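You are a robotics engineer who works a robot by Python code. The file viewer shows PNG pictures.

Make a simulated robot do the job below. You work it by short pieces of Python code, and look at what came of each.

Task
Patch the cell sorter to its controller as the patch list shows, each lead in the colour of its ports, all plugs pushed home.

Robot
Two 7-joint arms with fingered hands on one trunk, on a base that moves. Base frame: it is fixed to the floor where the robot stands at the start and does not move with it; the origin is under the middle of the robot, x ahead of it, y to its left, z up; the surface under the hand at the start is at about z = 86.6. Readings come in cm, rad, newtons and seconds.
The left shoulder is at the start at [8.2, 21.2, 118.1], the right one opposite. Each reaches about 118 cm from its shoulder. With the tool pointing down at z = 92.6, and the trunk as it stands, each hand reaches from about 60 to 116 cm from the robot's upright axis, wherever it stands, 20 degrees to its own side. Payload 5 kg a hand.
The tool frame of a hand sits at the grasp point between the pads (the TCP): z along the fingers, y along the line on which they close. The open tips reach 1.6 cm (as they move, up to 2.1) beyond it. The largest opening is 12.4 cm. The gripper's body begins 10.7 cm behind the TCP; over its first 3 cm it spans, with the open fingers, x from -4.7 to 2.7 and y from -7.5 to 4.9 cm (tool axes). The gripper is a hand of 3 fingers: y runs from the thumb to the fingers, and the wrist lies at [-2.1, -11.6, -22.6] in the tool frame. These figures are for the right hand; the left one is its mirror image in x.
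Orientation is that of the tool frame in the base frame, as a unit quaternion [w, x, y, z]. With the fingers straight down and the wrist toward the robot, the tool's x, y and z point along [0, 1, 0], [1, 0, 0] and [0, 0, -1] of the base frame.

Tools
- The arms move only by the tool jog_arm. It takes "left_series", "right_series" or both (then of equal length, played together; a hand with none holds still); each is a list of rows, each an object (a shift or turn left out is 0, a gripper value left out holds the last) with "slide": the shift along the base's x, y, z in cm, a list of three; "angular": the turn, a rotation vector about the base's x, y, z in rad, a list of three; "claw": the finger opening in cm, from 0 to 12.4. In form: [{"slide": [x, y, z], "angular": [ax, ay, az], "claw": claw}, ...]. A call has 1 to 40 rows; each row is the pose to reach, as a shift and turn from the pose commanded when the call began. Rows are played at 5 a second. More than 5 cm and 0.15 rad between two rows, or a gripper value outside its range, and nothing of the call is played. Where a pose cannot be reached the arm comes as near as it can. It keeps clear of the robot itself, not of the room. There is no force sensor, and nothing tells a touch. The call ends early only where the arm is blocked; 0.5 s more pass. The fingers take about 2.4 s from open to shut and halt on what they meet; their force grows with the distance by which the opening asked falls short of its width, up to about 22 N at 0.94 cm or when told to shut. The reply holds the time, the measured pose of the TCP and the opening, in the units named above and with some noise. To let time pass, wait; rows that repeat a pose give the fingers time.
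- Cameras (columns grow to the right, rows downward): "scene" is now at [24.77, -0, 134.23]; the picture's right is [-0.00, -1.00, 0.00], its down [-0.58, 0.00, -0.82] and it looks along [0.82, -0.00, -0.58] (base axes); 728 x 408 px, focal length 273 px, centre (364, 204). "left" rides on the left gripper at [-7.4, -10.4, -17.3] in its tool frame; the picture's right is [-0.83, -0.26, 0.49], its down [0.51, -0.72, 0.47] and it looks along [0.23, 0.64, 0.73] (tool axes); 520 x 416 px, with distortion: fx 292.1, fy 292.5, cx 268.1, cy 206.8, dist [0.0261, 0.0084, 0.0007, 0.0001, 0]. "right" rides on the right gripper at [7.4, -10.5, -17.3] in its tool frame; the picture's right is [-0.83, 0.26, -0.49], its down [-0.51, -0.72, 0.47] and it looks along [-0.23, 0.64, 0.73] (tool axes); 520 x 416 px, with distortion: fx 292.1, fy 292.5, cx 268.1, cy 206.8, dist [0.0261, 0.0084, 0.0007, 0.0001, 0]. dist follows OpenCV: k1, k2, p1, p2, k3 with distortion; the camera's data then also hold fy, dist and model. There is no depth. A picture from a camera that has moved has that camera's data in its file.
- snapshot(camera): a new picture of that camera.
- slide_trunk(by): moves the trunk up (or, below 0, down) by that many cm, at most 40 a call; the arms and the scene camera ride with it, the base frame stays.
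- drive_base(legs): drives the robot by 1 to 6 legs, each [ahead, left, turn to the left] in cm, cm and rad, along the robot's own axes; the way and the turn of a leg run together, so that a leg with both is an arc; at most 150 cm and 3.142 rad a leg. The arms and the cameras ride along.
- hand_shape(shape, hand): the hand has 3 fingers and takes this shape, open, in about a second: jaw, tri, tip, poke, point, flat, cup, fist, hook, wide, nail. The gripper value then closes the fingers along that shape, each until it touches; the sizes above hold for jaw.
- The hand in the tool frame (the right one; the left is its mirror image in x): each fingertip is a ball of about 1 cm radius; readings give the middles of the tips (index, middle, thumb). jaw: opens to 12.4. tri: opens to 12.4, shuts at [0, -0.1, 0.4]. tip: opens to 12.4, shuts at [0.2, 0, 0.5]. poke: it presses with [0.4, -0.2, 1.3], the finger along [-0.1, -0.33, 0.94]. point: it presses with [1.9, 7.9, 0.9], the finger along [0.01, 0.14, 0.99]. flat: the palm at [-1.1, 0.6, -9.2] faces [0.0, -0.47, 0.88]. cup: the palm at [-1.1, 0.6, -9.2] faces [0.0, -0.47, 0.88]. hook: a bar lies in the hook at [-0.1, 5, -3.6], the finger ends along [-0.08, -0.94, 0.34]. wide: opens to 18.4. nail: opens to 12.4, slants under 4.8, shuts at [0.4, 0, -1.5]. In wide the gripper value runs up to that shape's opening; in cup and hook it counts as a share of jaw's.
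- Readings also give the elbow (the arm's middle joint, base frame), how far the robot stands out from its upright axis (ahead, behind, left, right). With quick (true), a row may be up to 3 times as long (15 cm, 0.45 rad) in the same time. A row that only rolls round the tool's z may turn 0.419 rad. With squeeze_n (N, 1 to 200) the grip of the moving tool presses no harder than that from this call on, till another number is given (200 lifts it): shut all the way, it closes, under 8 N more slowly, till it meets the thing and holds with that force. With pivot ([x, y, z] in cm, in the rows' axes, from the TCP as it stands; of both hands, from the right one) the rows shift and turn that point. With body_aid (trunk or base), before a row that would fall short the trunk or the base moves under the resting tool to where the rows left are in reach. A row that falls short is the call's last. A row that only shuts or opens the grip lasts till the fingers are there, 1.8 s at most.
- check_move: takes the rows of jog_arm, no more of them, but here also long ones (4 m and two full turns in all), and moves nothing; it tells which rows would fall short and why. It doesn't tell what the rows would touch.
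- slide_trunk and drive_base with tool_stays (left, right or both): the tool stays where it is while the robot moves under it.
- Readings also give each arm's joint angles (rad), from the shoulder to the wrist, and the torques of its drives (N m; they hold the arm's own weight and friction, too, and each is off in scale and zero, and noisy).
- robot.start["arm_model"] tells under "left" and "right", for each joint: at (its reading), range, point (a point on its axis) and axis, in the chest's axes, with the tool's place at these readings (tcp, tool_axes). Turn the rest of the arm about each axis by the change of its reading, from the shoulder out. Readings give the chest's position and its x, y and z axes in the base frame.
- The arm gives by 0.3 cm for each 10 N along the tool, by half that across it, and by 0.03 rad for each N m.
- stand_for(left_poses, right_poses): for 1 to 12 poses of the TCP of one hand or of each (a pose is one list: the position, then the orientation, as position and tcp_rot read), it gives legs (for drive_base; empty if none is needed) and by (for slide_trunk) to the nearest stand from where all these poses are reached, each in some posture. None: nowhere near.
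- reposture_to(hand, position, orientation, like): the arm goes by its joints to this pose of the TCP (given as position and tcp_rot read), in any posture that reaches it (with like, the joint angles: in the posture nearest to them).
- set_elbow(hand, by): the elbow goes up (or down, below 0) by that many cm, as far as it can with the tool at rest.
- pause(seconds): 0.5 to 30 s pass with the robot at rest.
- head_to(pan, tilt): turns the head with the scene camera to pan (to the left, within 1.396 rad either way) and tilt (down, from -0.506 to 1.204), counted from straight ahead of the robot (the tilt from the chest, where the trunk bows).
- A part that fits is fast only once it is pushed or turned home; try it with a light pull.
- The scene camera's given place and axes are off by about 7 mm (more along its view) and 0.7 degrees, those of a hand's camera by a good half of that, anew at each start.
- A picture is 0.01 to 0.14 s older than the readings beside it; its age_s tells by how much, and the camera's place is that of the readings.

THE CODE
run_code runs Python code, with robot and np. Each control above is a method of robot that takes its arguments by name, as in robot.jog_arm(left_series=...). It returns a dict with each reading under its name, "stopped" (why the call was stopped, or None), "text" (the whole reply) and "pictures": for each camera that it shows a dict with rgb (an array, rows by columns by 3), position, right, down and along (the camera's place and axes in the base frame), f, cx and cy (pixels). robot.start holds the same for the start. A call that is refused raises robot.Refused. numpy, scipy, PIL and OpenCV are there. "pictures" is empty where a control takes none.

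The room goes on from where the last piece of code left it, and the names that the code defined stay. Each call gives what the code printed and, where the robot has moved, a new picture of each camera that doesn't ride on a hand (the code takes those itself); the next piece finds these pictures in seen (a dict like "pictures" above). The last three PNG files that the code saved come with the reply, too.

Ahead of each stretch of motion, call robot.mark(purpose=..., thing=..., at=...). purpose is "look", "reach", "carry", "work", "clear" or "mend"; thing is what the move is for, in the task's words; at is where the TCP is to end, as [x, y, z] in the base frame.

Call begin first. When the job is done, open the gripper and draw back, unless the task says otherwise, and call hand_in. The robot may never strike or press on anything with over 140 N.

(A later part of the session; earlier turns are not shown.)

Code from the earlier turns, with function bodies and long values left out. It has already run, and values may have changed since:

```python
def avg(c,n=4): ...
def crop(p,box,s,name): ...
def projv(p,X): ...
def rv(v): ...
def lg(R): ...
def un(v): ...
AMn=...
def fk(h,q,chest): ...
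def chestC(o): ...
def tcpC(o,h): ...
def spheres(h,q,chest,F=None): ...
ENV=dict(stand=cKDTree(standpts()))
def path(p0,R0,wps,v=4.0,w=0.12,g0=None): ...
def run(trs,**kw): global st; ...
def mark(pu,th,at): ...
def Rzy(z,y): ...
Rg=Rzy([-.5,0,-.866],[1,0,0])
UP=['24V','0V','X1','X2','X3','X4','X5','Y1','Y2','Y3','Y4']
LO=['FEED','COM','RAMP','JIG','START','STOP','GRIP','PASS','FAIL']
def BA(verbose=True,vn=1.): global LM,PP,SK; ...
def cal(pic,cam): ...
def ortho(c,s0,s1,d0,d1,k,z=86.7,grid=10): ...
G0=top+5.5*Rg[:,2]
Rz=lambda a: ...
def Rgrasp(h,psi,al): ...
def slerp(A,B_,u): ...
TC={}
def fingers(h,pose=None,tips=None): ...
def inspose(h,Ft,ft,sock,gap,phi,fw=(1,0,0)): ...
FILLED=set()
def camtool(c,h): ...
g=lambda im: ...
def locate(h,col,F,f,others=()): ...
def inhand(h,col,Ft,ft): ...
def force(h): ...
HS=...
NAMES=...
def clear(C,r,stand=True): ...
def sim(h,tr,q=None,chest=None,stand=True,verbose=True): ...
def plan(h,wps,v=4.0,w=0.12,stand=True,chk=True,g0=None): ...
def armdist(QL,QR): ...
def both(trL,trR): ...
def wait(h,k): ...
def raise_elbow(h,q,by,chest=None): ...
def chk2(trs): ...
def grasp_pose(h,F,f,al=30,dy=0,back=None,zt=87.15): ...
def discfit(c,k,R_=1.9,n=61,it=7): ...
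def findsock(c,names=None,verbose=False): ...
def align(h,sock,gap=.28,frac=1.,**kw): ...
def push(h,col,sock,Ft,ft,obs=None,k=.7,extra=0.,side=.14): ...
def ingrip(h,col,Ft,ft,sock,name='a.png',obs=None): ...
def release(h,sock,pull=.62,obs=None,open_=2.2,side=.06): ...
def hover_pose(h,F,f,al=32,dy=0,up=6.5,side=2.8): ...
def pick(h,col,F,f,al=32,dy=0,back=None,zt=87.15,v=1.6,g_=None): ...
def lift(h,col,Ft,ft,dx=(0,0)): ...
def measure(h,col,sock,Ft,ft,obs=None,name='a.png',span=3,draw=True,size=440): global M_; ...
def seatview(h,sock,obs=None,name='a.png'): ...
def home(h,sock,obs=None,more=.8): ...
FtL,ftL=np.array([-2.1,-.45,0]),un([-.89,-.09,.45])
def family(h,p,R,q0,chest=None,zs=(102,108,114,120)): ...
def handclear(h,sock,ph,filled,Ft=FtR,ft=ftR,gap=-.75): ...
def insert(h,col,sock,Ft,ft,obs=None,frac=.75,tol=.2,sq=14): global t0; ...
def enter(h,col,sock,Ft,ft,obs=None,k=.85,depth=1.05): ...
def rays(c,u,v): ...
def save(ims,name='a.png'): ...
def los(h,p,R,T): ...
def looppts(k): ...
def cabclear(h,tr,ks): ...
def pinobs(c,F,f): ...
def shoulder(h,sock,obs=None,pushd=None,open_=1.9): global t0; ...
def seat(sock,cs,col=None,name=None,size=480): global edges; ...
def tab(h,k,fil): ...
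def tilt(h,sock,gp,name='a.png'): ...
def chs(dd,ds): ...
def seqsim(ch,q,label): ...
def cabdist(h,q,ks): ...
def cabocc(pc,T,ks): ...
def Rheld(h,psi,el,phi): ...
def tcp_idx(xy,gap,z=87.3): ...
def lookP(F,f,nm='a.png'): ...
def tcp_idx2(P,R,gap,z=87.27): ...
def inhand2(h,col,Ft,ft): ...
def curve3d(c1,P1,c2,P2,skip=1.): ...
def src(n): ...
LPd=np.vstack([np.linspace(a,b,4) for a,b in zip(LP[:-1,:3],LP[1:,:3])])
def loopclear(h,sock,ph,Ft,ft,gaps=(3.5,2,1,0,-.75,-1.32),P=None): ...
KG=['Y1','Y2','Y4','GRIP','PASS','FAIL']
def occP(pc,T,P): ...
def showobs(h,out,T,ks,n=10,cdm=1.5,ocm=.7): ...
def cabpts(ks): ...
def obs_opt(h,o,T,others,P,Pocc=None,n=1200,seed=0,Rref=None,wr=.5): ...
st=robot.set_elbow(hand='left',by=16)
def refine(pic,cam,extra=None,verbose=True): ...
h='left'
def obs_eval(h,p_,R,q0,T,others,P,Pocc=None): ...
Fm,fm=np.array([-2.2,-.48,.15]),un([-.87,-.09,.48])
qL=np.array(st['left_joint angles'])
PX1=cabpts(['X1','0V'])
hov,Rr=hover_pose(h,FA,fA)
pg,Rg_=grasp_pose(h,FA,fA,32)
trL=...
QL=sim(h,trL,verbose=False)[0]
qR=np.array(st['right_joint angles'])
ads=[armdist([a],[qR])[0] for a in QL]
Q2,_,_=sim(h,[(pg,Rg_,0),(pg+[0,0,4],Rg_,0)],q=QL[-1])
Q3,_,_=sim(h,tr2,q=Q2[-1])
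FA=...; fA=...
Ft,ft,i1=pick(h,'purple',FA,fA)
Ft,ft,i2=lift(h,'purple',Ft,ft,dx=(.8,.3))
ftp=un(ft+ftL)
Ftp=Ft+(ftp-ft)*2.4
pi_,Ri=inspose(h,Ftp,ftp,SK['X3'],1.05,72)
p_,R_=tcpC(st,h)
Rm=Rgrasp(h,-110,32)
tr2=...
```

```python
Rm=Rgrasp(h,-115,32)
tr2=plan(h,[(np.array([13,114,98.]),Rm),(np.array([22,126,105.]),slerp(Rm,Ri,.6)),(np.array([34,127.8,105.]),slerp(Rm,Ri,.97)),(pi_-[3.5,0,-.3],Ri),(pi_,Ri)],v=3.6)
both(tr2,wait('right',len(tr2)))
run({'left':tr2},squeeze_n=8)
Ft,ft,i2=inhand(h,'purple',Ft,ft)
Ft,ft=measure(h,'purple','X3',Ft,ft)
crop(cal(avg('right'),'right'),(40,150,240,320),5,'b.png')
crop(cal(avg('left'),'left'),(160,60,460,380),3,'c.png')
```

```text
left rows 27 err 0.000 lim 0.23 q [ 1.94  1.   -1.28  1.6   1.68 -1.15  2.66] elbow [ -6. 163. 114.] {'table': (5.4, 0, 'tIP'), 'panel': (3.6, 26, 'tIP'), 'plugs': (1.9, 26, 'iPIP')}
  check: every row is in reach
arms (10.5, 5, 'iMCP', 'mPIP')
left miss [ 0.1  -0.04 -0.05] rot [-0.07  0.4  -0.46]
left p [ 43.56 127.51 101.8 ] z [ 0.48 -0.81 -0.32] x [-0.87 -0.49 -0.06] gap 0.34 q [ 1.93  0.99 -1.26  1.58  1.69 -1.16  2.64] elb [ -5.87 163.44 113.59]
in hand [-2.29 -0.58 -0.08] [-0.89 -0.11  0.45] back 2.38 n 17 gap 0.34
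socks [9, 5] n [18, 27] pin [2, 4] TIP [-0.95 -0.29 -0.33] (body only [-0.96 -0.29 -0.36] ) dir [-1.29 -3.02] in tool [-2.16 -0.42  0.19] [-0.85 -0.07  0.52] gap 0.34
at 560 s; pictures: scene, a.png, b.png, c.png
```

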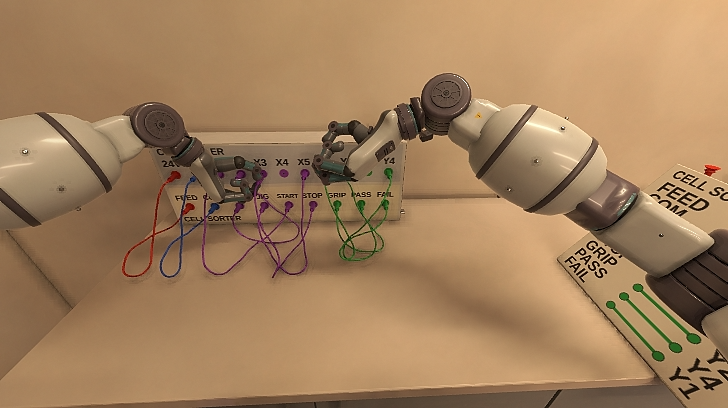

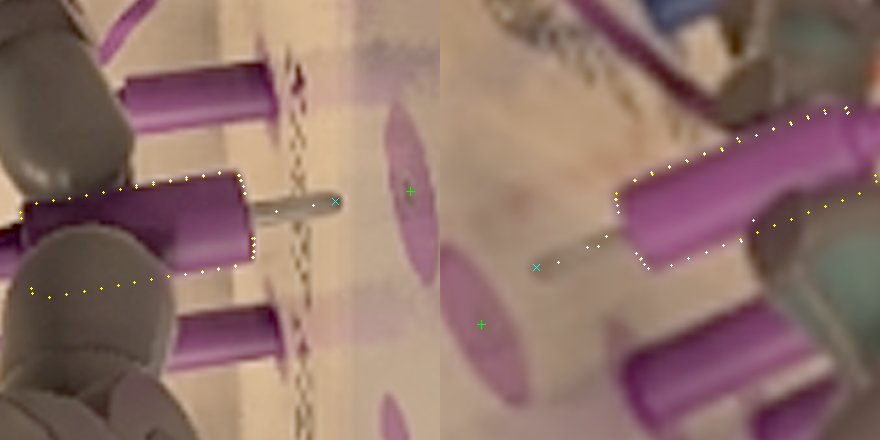

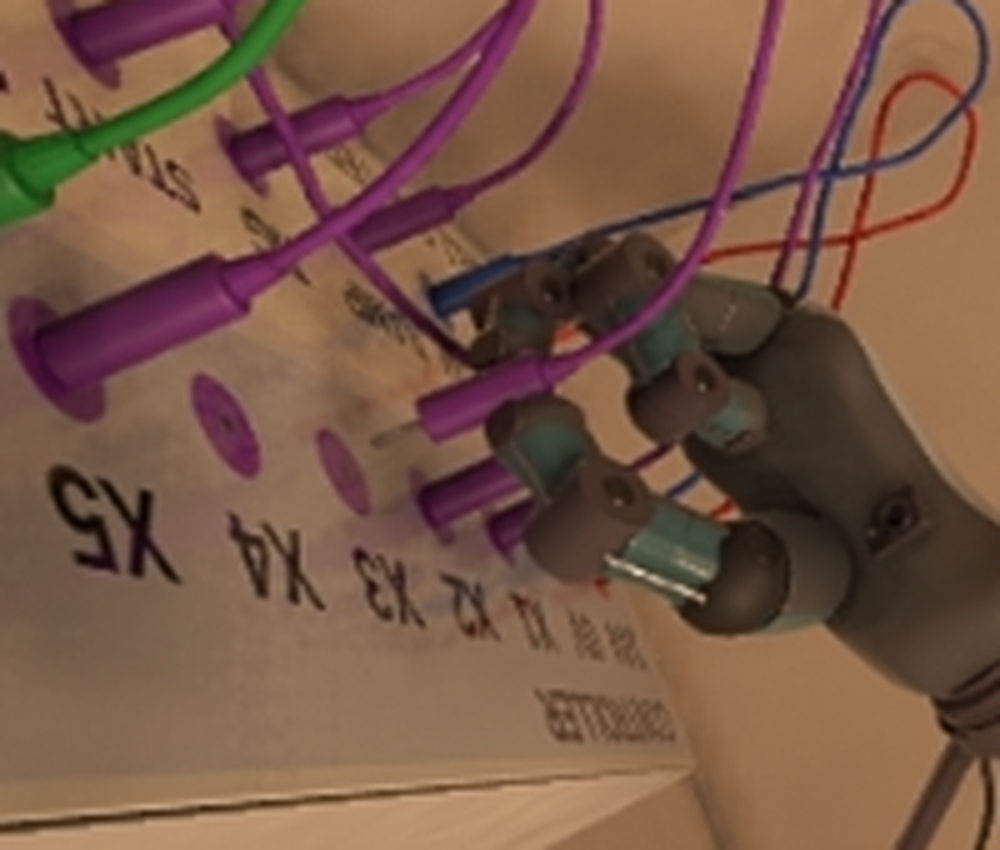

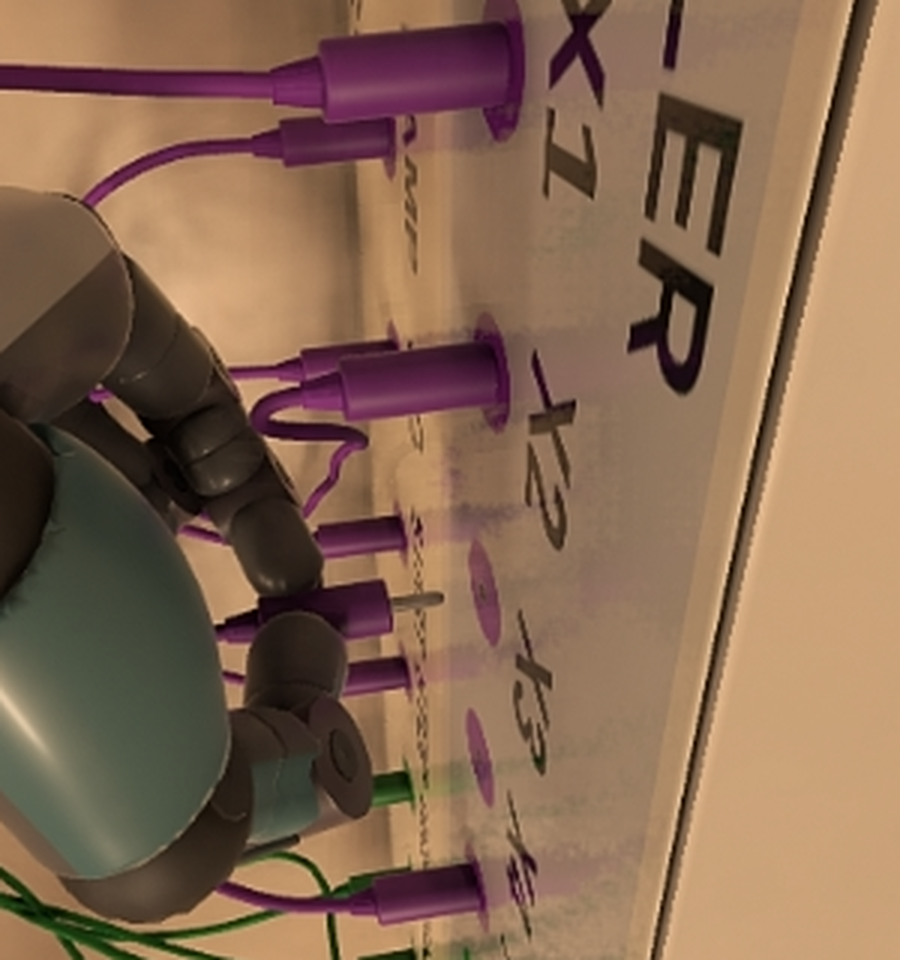

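```python
Ft,ft,ok=insert(h,'purple','X3',Ft,ft,tol=.17);print(ok)
```

```text
moved [0.54 0.2  0.27] asked [0.61 0.23 0.2 ] rot [-0.23 -2.25  1.05] gap 0.36  
socks [8, 5] n [17, 26] pin [4, 2] TIP [-0.47  0.03  0.04] (body only [-0.47  0.05 -0.01] ) dir [ 0.56 -0.29] in tool [-2.19 -0.43  0.16] [-0.86 -0.07  0.5 ] gap 0.36
moved [ 1.42  0.07 -0.07] asked [ 1.52 -0.02 -0.03] rot [0. 0. 0.] gap 0.34  
force [ 4.25 -0.37  0.11] j7 -0.02
face [-0.67 -0.03 -0.  ] dir [ 1.26 -1.87] back 2.13 n [14, 26] gap 0.34
gap 1.9 [[-0.46, 2.01, -1.37], [1.25, -0.5, -5.65], [-0.29, -2.17, -1.64]] None
regrip shift [-1.46 -0.35 -0.13]
moved [-1.55 -0.39 -0.17] asked [-1.46 -0.35 -0.13] rot [0.18 0.04 0.08] gap 1.54  
gap 0.38 [[-0.73, 1.05, -1.54], [1.3, -0.41, -6.43], [-0.19, -1.26, -1.74]] None
moved [ 0.57  0.12 -0.18] asked [1.47 0.1  0.  ] rot [ 0.01  0.36 -0.04] gap 0.24  
force [21.27  1.42  3.86] j7 -0.15
True
at 567 s; pictures: scene, a.png, b.png, c.png
```

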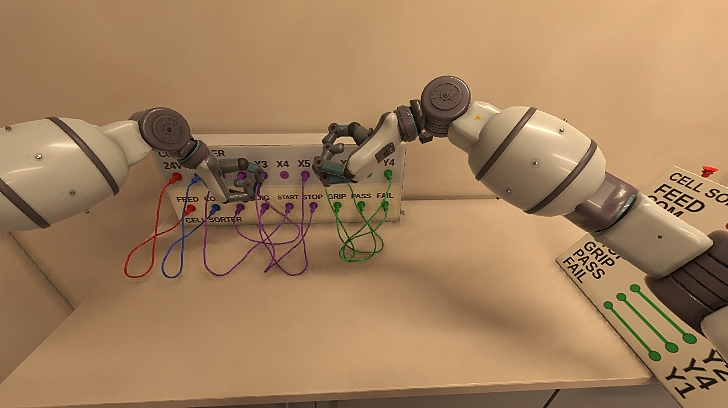

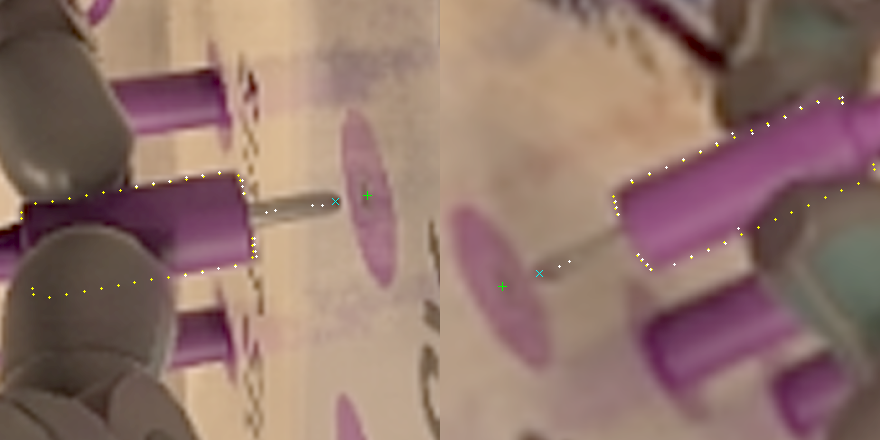

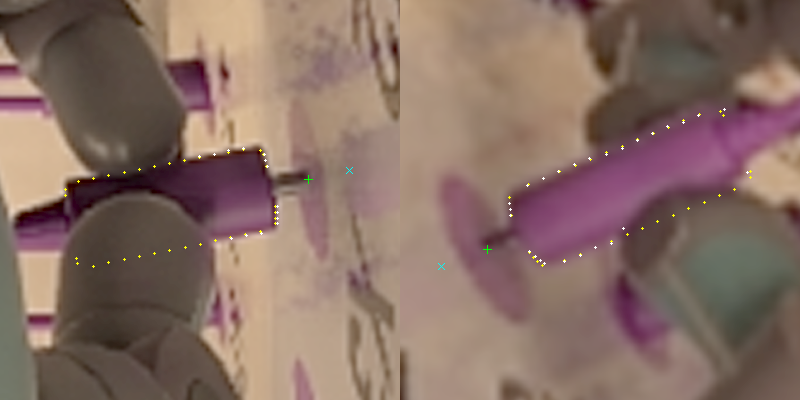

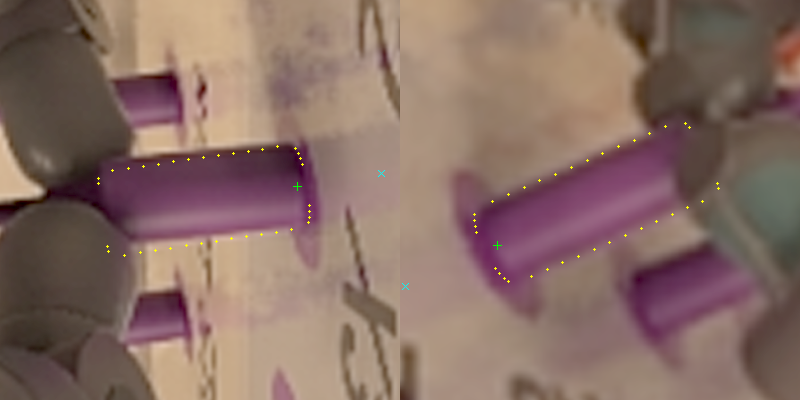

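```python
save(release(h,'X3',pull=1.05,side=.06),'a.png')
cl=refine(avg('left',6),'left');cl['occ']=fingers('left',camtool(cl,'left'))
ims=[]
for k in('X3','X2','X1','X5'):
    try: ims.append(seat(k,[cl],size=400)[0])
    except Exception as e: print(k,e)
save(ims,'b.png')
```

```text
moved [-0.09 -0.08 -0.06] asked [-1.05 -0.06  0.  ] rot [ 0.05 -0.05 -0.09] gap 0.19  
force [1.85 0.88 1.8 ] j7 -0.09
gap 2.18 [[-0.42, 2.22, -1.39], [1.26, -0.46, -5.74], [-0.28, -2.2, -1.62]] None
X3 gap 0.02 rear edge pts 5
left ['X4'] {'X2': 13, 'X3': 14, 'X5': 14, 'X1': 13, 'Y1': 10, 'START': 12} shift [-0.13  0.07  0.  ] [ 0.08 -0.11  0.02]
X3 gap 0.01 rear edge pts 2
X2 gap 0.02 rear edge pts 2
X1 gap -0.01 rear edge pts 4
X5 gap 0.05 rear edge pts 2
at 569 s; pictures: scene, a.png, b.png
```

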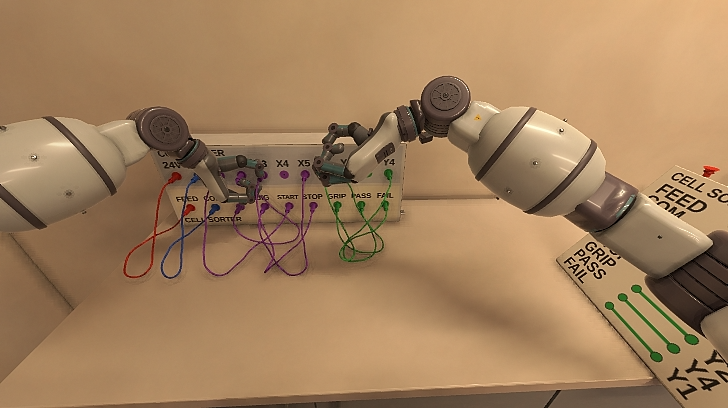

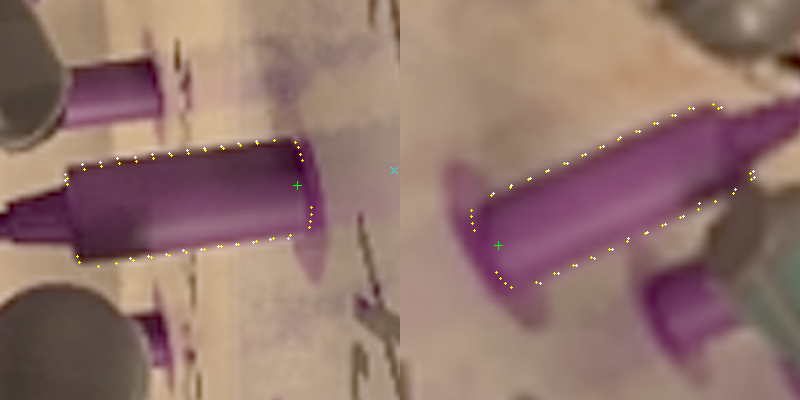

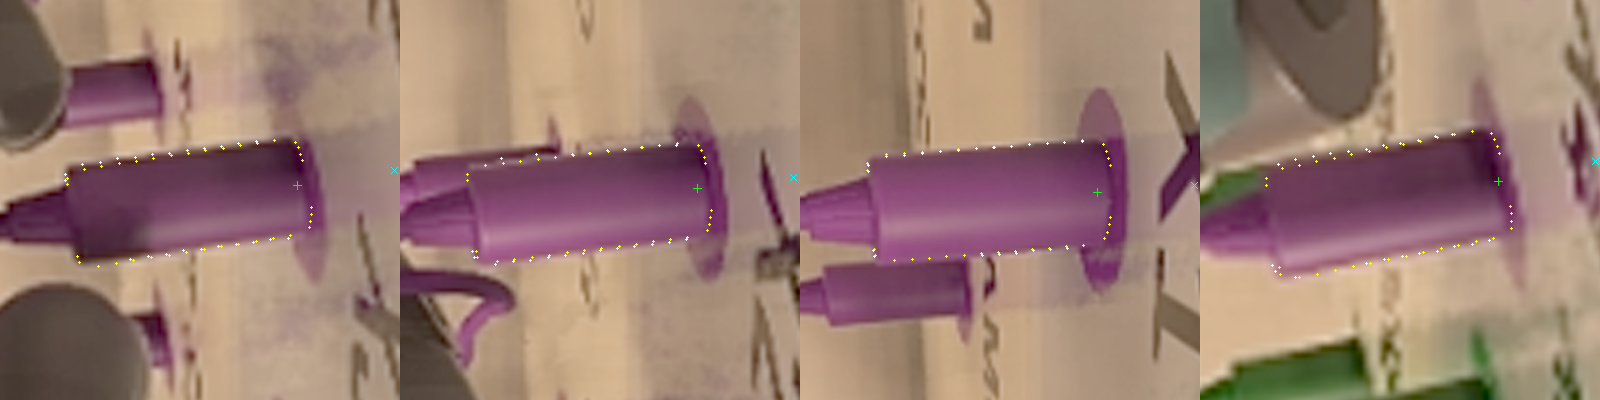

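```python
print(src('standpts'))
p_,R_=tcpC(st,'left')
Tp=np.array(st['left_fingertips'])
def hs(p,R):
    C=p+(HS[:,:3]*[-1,1,1]+np.array([[0,0,0]]*6+[[0,.5,0],[0,.3,0]]+[[0,0,0]]*4+[[0,-.5,0],[0,0,0]]))@R.T;r=HS[:,3];C2,r2=fingers('left',(p,R),Tp)
    return np.vstack([C,C2]),np.r_[r,r2]
nm=NAMES[10:]+['f%d'%i for i in range(10)]
sets={'X3':cabpts(['X3']),'X2':np.vstack([LPd,np.linspace(SK['X2'],SK['X2']-[3.7,0,0],6)]),'X1':cabpts(['X1']),'0V':cabpts(['0V'])}
def chkret(wps):
    P=np.vstack([np.linspace(a,b,8) for a,b in zip([np.zeros(3)]+wps[:-1],wps)]);o=[]
    for k,Pc in sets.items():
        best=(99,)
        for d in P:
            C,r=hs(p_+d,R_);D=np.linalg.norm(C[:,None]-Pc[None],axis=2)-r[:,None]-.2
            if D.min()<best[0]:best=(round(float(D.min()),1),nm[np.unravel_index(D.argmin(),D.shape)[0]],d.round(1).tolist())
        o.append((k,best))
    print([w.tolist() for w in wps],o)
A=np.array
for wps in([A([-4,0,0.]),A([-12,0,6.])],[A([-2.5,2,.3]),A([-6,3,2.]),A([-12,3,8.])],[A([-2.5,2.2,1]),A([-4.5,3,4.]),A([-8,3,10.])],[A([-3,2.5,.8]),A([-6,3,4.]),A([-10,3,10.])],[A([-2.5,1.5,.3]),A([-4.5,2.8,1.5]),A([-6.5,3,5.]),A([-10,3,10.])]):chkret(wps)
cS=cal(avg('scene'),'scene');save([ortho(cS,80,160,10,50,12,86.5,10)],'a.png')
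```

```text
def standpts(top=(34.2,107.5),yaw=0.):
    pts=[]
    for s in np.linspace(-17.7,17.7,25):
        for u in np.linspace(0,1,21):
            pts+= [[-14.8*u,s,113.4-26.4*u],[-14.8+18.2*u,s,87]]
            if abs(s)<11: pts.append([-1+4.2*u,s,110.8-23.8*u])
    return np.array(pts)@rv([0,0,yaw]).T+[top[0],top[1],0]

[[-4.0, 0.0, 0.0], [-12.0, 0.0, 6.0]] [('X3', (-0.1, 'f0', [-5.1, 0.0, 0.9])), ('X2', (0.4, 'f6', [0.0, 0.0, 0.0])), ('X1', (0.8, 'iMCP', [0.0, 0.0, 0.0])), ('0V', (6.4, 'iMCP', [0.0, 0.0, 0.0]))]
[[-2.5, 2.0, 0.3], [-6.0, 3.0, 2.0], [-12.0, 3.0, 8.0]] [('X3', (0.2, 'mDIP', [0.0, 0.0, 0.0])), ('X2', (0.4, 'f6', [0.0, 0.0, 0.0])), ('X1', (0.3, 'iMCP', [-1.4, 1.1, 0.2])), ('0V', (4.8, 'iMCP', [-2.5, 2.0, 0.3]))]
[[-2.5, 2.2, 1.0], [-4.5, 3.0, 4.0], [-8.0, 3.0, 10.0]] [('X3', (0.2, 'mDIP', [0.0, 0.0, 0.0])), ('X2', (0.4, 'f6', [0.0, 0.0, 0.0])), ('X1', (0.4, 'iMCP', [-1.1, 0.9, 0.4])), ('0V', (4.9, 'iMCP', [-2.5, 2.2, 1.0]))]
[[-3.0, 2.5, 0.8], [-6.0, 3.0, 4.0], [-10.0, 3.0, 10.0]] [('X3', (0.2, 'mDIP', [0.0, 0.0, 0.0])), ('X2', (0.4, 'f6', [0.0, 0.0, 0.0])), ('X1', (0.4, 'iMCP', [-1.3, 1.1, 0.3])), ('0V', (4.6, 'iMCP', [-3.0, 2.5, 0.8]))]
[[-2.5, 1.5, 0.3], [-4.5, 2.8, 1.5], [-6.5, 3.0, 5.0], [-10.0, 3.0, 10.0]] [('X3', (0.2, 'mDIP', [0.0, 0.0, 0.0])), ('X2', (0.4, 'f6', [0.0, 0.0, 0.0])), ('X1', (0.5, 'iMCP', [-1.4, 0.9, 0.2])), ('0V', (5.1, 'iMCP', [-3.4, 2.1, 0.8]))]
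at 569 s; pictures: a.png
```

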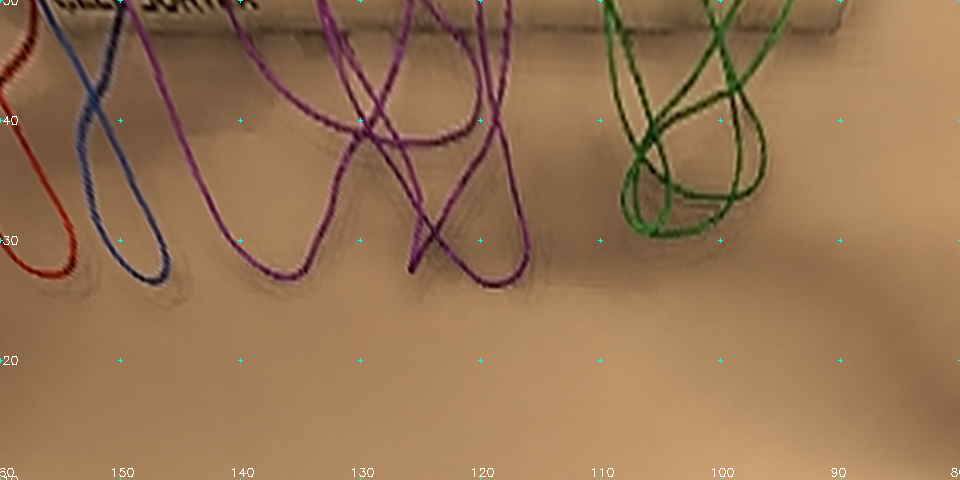

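```python
from PIL import Image, ImageDraw
def seatall(cams,name,dmax=60):
    ims=[];res={}
    for c in cams:
        H,W_=c['rgb'].shape[:2]
        for k in UP+LO:
            if k not in FILLED:continue
            v=SK[k]-c['position']
            if v@c['along']<8 or np.linalg.norm(v)>dmax:continue
            uv=projv(c,np.array([SK[k],SK[k]-[3.5,0,0]]))
            if not np.isfinite(uv).all() or uv.min()<8 or uv[:,0].max()>W_-8 or uv[:,1].max()>H-8:continue
            try: im=seat(k,[c],size=260)[0]
            except Exception as e: continue
            im=im if isinstance(im,Image.Image) else Image.fromarray(np.array(im))
            ImageDraw.Draw(im).text((4,4),k+' %.0f'%np.linalg.norm(v),fill=(255,255,255));ims.append(im)
    n=6;W2=Image.new('RGB',(260*n,260*((len(ims)+n-1)//n)))
    for i,im in enumerate(ims):W2.paste(im,(260*(i%n),260*(i//n)))
    W2.save(name)
cr=refine(avg('right',6),'right')
print('right');seatall([cr],'a.png');print('left');seatall([cl],'b.png')
```

```text
right ['X4'] {'X3': 14, 'X5': 14, 'JIG': 10, 'START': 14} shift [ 0.01  0.08 -0.02] [ 0.21 -0.07  0.1 ]
right
0V gap 0.07 rear edge pts 1
X1 gap -0.34 rear edge pts 0
X2 gap -0.37 rear edge pts 0
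X3 gap 0.04 rear edge pts 3
X5 gap 0.02 rear edge pts 4
COM gap 0.00 rear edge pts 0
RAMP gap 0.06 rear edge pts 3
JIG gap 0.04 rear edge pts 4
START gap 0.05 rear edge pts 4
left
X1 gap -0.01 rear edge pts 4
X2 gap 0.02 rear edge pts 2
X3 gap 0.01 rear edge pts 2
X5 gap 0.05 rear edge pts 2
Y1 gap 0.04 rear edge pts 3
RAMP gap 0.04 rear edge pts 4
JIG gap 0.02 rear edge pts 2
START gap 0.08 rear edge pts 0
STOP gap 0.00 rear edge pts 0
GRIP gap 0.00 rear edge pts 0
PASS gap 0.07 rear edge pts 2
FAIL gap 0.06 rear edge pts 2
at 569 s; pictures: a.png, b.png
```

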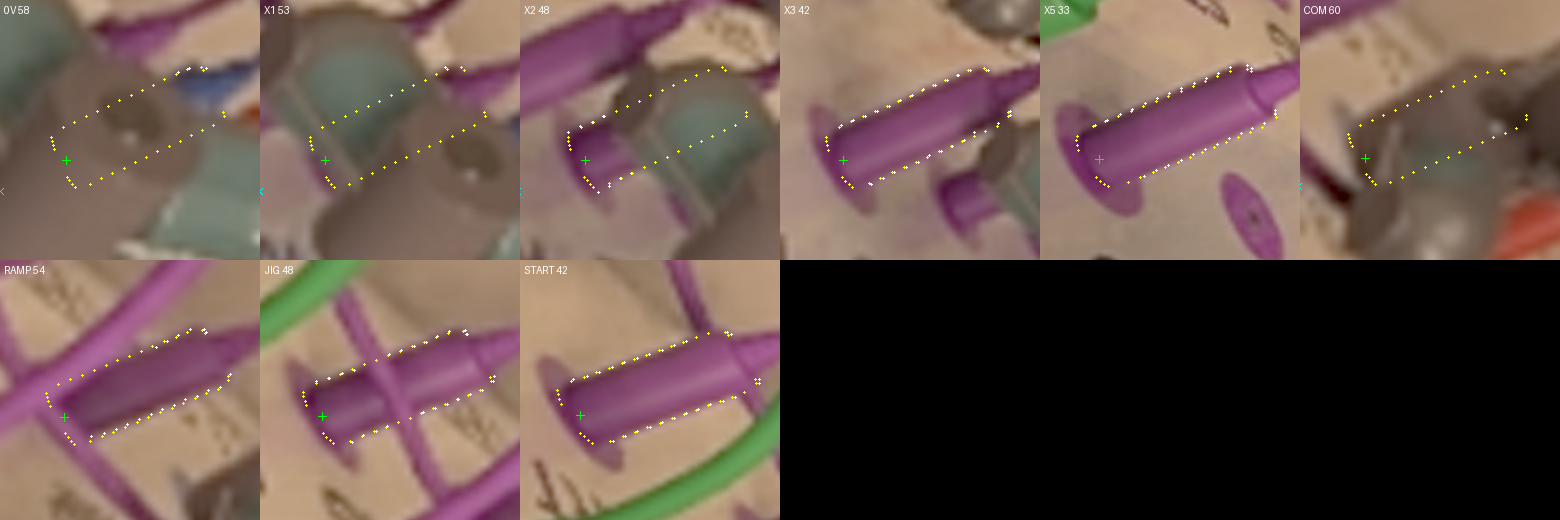

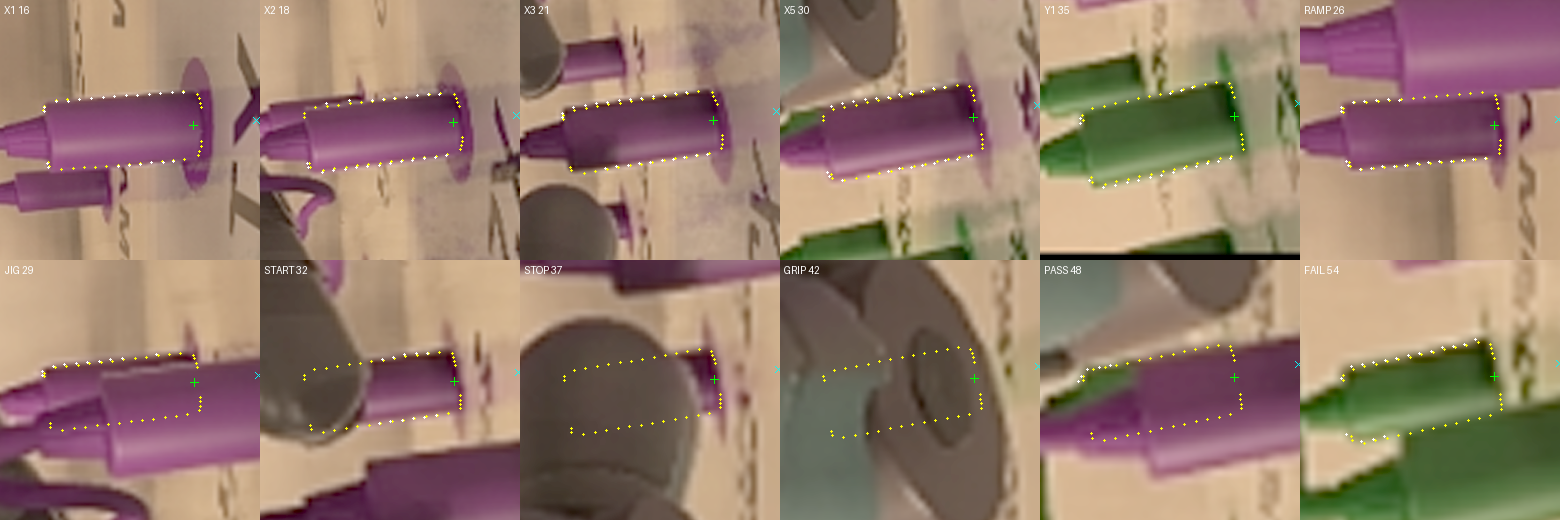

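```python
Rob=Rzy([.11,-.99,.05],np.cross([.11,-.99,.05],[-.97,-.11,-.22]))
p_,R_=tcpC(st,'left')
trL=plan('left',[(p_+[-3,2.4,.8],R_,2.2),(p_+[-6,3,4],R_),(p_+[-11,6,10],slerp(R_,Rob,.15)),(np.array([27,152.,110]),Rob,3.)],v=3)
cabclear('left',trL[5:],['X1','0V','24V'])
print(Rg.T,G0)
Rp=Rz(-90)@Rg;Gp=np.array([11.17,41.31,107.7]);pre=Gp-12*Rp[:,2]
pr,Rr_=tcpC(st,'right');print(np.linalg.norm(lg(Rp@Rr_.T)),lg(Rp@Rr_.T))
for wp in([(np.array([28,85,124.]),slerp(Rr_,Rp,.4)),(np.array([16,50,124.]),slerp(Rr_,Rp,.85))],[(np.array([30,92,122.]),slerp(Rr_,Rp,.4)),(np.array([20,60,123.]),slerp(Rr_,Rp,.85))]):
    trR=plan('right',wp+[(pre,Rp)],v=4.2);QR=sim('right',trR,verbose=False)[0]
    print([(fk('right',q,chestC(st))[2][3].round().tolist(),round(float(clear(*spheres('right',q,chestC(st)))['stand'].min()),1)) for q in QR[::3]])
    sim('right',[(Gp,Rp,4)],q=QR[-1],stand=False)
```

```text
left rows 14 err 0.000 lim 0.31 q [ 1.73  1.42 -1.09  1.45  2.46 -1.36  1.56] elbow [-24. 173. 116.] {'panel': (3.5, 0, 'tIP'), 'plugs': (1.7, 0, 'iMCP')}
  check: every row is in reach
cables left (np.float64(9.1), 0, 'iDIP', array([ 38.  , 139.99, 100.  ]))
[[ 0.    1.    0.  ]
 [ 0.87  0.   -0.5 ]
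 [-0.5   0.   -0.87]] [ 32.4  106.85 107.74]
1.5740322739563777 [-1.19 -0.54  0.88]
right rows 20 err 0.058 lim 0.02 q [ 2.95  1.41 -1.99  1.47 -1.62  1.99 -1.61] elbow [-31.  37. 125.] {'stand': (4.1, 8, 'elb')}
  check: right hand would fall short: row 16, 17, 18 (row 16: joint 1, 6 at its end (1 is at the shoulder); short by 2.3 cm and 0.035 rad; another posture of the arm reaches the last pose; with body_aid the robot looks for a place from which the rows are in reach)
[([1.0, 57.0, 109.0], 6.7), ([-2.0, 53.0, 115.0], 6.0), ([-5.0, 49.0, 119.0], 5.2), ([-11.0, 45.0, 123.0], 5.2), ([-20.0, 41.0, 131.0], 15.1), ([-26.0, 39.0, 131.0], 9.2), ([-31.0, 37.0, 126.0], 7.8)]
right rows 1 err 0.000 lim 0.05 q [ 2.91  1.5  -2.11  1.71 -1.6   1.84 -1.43] elbow [-34.  36. 122.] {}
right rows 20 err 0.010 lim 0.02 q [ 2.95  1.41 -1.99  1.47 -1.62  1.99 -1.61] elbow [-31.  37. 125.] {'stand': (5.7, 8, 'elb')}
  check: every row is in reach
[([1.0, 57.0, 109.0], 6.9), ([-0.0, 54.0, 116.0], 7.6), ([-3.0, 51.0, 120.0], 6.9), ([-10.0, 46.0, 125.0], 7.2), ([-19.0, 42.0, 131.0], 14.8), ([-26.0, 39.0, 130.0], 8.4), ([-31.0, 37.0, 126.0], 7.6)]
right rows 1 err 0.000 lim 0.05 q [ 2.91  1.5  -2.11  1.71 -1.6   1.84 -1.43] elbow [-34.  36. 122.] {}
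at 569 s; pictures: scene
```

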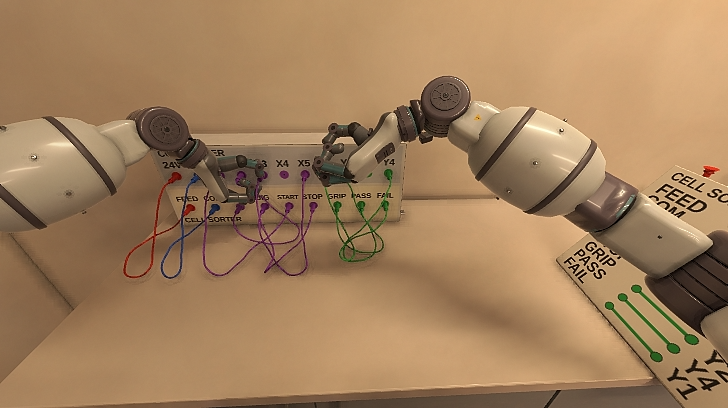

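```python
import os;print([f for f in os.listdir('.')][:60])
lo,hi=AMn['right']['rng'].T;print(AMn['right']['rng'].T)
Gf=G0-[3.8,1.5,0]
for b in(-20,-10,0,10,20):
    Rb=Rp@rv([0,np.radians(b),0]);Rf=Rg@rv([0,np.radians(b),0]);pre=Gp-10.5*Rp[:,2]
    tr=path(pr,Rr_,[(np.array([30,92,122.]),slerp(Rr_,Rb,.4)),(np.array([20,60,122.]),slerp(Rr_,Rb,.85)),(pre,Rb)],4.2,.12,2.4);Q,e1,w=sim('right',tr,verbose=False)
    tr2=path(pre,Rb,[(Gp,Rb)],3,.12,0)+path(Gp,Rb,[(Gp+[0,1,5],Rb),(np.array([14,58,112.7]),Rz(20)@Rb),(np.array([18,86,112.7]),Rz(65)@Rb),(Gf+[-8,0,4],Rf),(Gf,Rf),(Gf-11*Rg[:,2],Rf)],3,.12,0);Q2,e2,_=sim('right',tr2,q=Q[-1],stand=False,verbose=False)
    print(b,'err %.3f %.3f'%(e1,e2),'lim %.2f %.2f'%(np.minimum(Q-lo,hi-Q).min(),np.minimum(Q2-lo,hi-Q2).min()),Q[-1],Q2[-1],w['stand'])
c=cS;im=Image.fromarray(c['rgb']).resize((728*2,408*2),Image.LANCZOS);dr=ImageDraw.Draw(im)
for u,v in projv(c,ENV['stand'].data[::3]):
    if np.isfinite(u):dr.point((2*u+.5,2*v+.5),fill=(0,255,255))
im.crop((1000,250,1456,816)).resize((912,1132)).save('a.png')
```

```text
['now.json', '.link', '.new', 'a.png', '.mark', 'c.png', '.shown', 'printed.txt', 'pics', 'b.png']
[[-1.15 -0.4  -2.57  0.03 -2.86 -2.01 -3.  ]
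 [ 2.97  2.57  2.57  2.51  2.86  2.01  3.  ]]
-20 err 0.126 0.075 lim 0.02 0.02 [ 2.95  1.24 -2.24  1.32 -1.53  1.99 -1.84] [ 2.65  0.13 -1.96  1.15 -1.26  1.65 -2.48] (2.2, 16, 'iDIP')
-10 err 0.062 0.019 lim 0.02 0.02 [ 2.95  1.33 -2.1   1.41 -1.58  1.99 -1.71] [ 2.64  0.2  -1.93  1.18 -1.19  1.58 -2.4 ] (3.8, 17, 'iDIP')
0 err 0.000 0.000 lim 0.02 0.06 [ 2.91  1.43 -1.96  1.51 -1.62  1.98 -1.59] [ 2.59  0.29 -1.83  1.23 -1.2   1.54 -2.29] (4.9, 17, 'iDIP')
10 err 0.000 0.000 lim 0.02 0.13 [ 2.49  1.52 -1.46  1.61 -1.68  1.92 -1.47] [ 2.36  0.38 -1.46  1.28 -1.42  1.64 -2.14] (4.5, 8, 'elb')
20 err 0.000 0.000 lim 0.05 0.28 [ 2.16  1.6  -1.14  1.71 -1.68  1.78 -1.35] [ 2.22  0.42 -1.24  1.35 -1.5   1.65 -2.03] (4.0, 8, 'elb')
at 569 s; pictures: a.png
```

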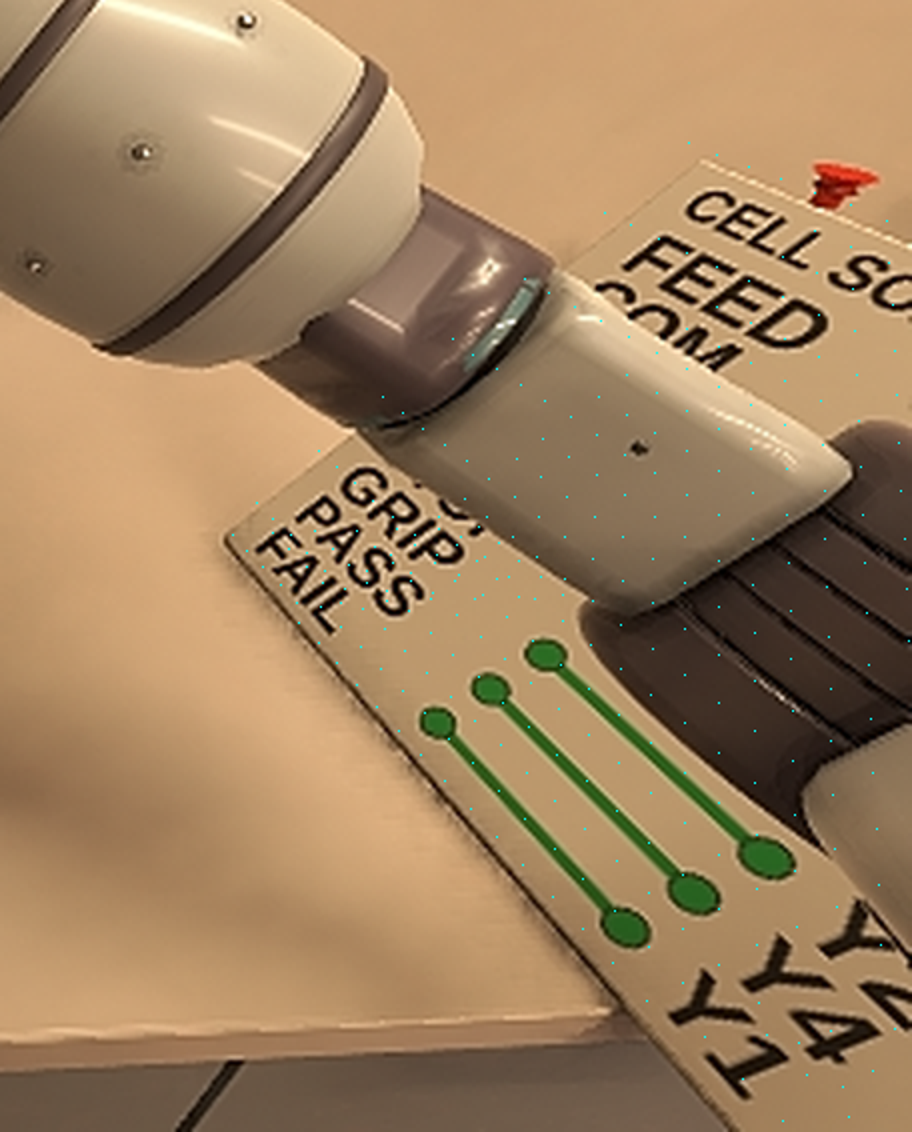

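```python
Rb=Rp@rv([0,np.radians(8),0]);pre=Gp-10.5*Rp[:,2]
trR=plan('right',[(np.array([31,94,123.]),slerp(Rr_,Rb,.4)),(np.array([21,61,123.]),slerp(Rr_,Rb,.85)),(pre,Rb)],v=4.2)
both(trL+[trL[-1]]*(len(trR)-len(trL)),trR)
mark('clear','purple plug in X3',np.array([27,152.,110]))
run({'left':trL})
cl=refine(avg('left',6),'left');cr=refine(avg('right',6),'right')
print('right');seatall([cr],'a.png',70);print('left');seatall([cl],'b.png',80)
crop(cl,(200,0,520,416),3,'c.png')
```

```text
right rows 21 err 0.000 lim 0.02 q [ 2.61  1.5  -1.59  1.59 -1.67  1.94 -1.49] elbow [-33.  36. 121.] {'stand': (5.2, 18, 'iDIP')}
  check: every row is in reach
arms (22.9, 0, 'tIP', 'iDIP')
left miss [-0.23  0.16  0.01] rot [ 0.17  0.01 -0.02]
left p [ 26.77 152.16 110.01] z [ 0.11 -0.99  0.05] x [-0.97 -0.12 -0.22] gap 2.87 q [ 1.76  1.43 -1.12  1.45  2.46 -1.36  1.55] elb [-23.93 172.88 115.89]
left [] {'X2': 14, '0V': 13, '24V': 12, 'X1': 14, 'FEED': 14, 'COM': 14} shift [-0.    0.01 -0.02] [-0.01 -0.   -0.02]
right ['X4'] {'X3': 14, 'X5': 14, 'JIG': 10, 'START': 14} shift [ 0.02  0.1  -0.03] [ 0.2  -0.09  0.11]
right
24V gap -0.02 rear edge pts 3
0V gap -0.02 rear edge pts 3
X1 gap -0.03 rear edge pts 3
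X2 gap -0.02 rear edge pts 3
X3 gap 0.01 rear edge pts 3
X5 gap 0.01 rear edge pts 4
FEED gap -0.03 rear edge pts 3
COM gap 0.09 rear edge pts 2
RAMP gap 0.05 rear edge pts 3
JIG gap 0.04 rear edge pts 4
START gap 0.02 rear edge pts 4
STOP gap 0.03 rear edge pts 4
left
24V gap -0.00 rear edge pts 4
0V gap -0.04 rear edge pts 3
X1 gap -0.01 rear edge pts 3
X2 gap 0.01 rear edge pts 3
X3 gap 0.02 rear edge pts 2
X5 gap 0.07 rear edge pts 1
Y1 gap 0.05 rear edge pts 2
Y2 gap 0.11 rear edge pts 0
FEED gap -0.01 rear edge pts 4
COM gap -0.03 rear edge pts 3
RAMP gap -0.01 rear edge pts 2
JIG gap -0.01 rear edge pts 1
START gap -0.03 rear edge pts 1
STOP gap -0.11 rear edge pts 0
GRIP gap -0.30 rear edge pts 0
PASS gap 0.00 rear edge pts 0
at 572 s; pictures: scene, a.png, b.png, c.png
```

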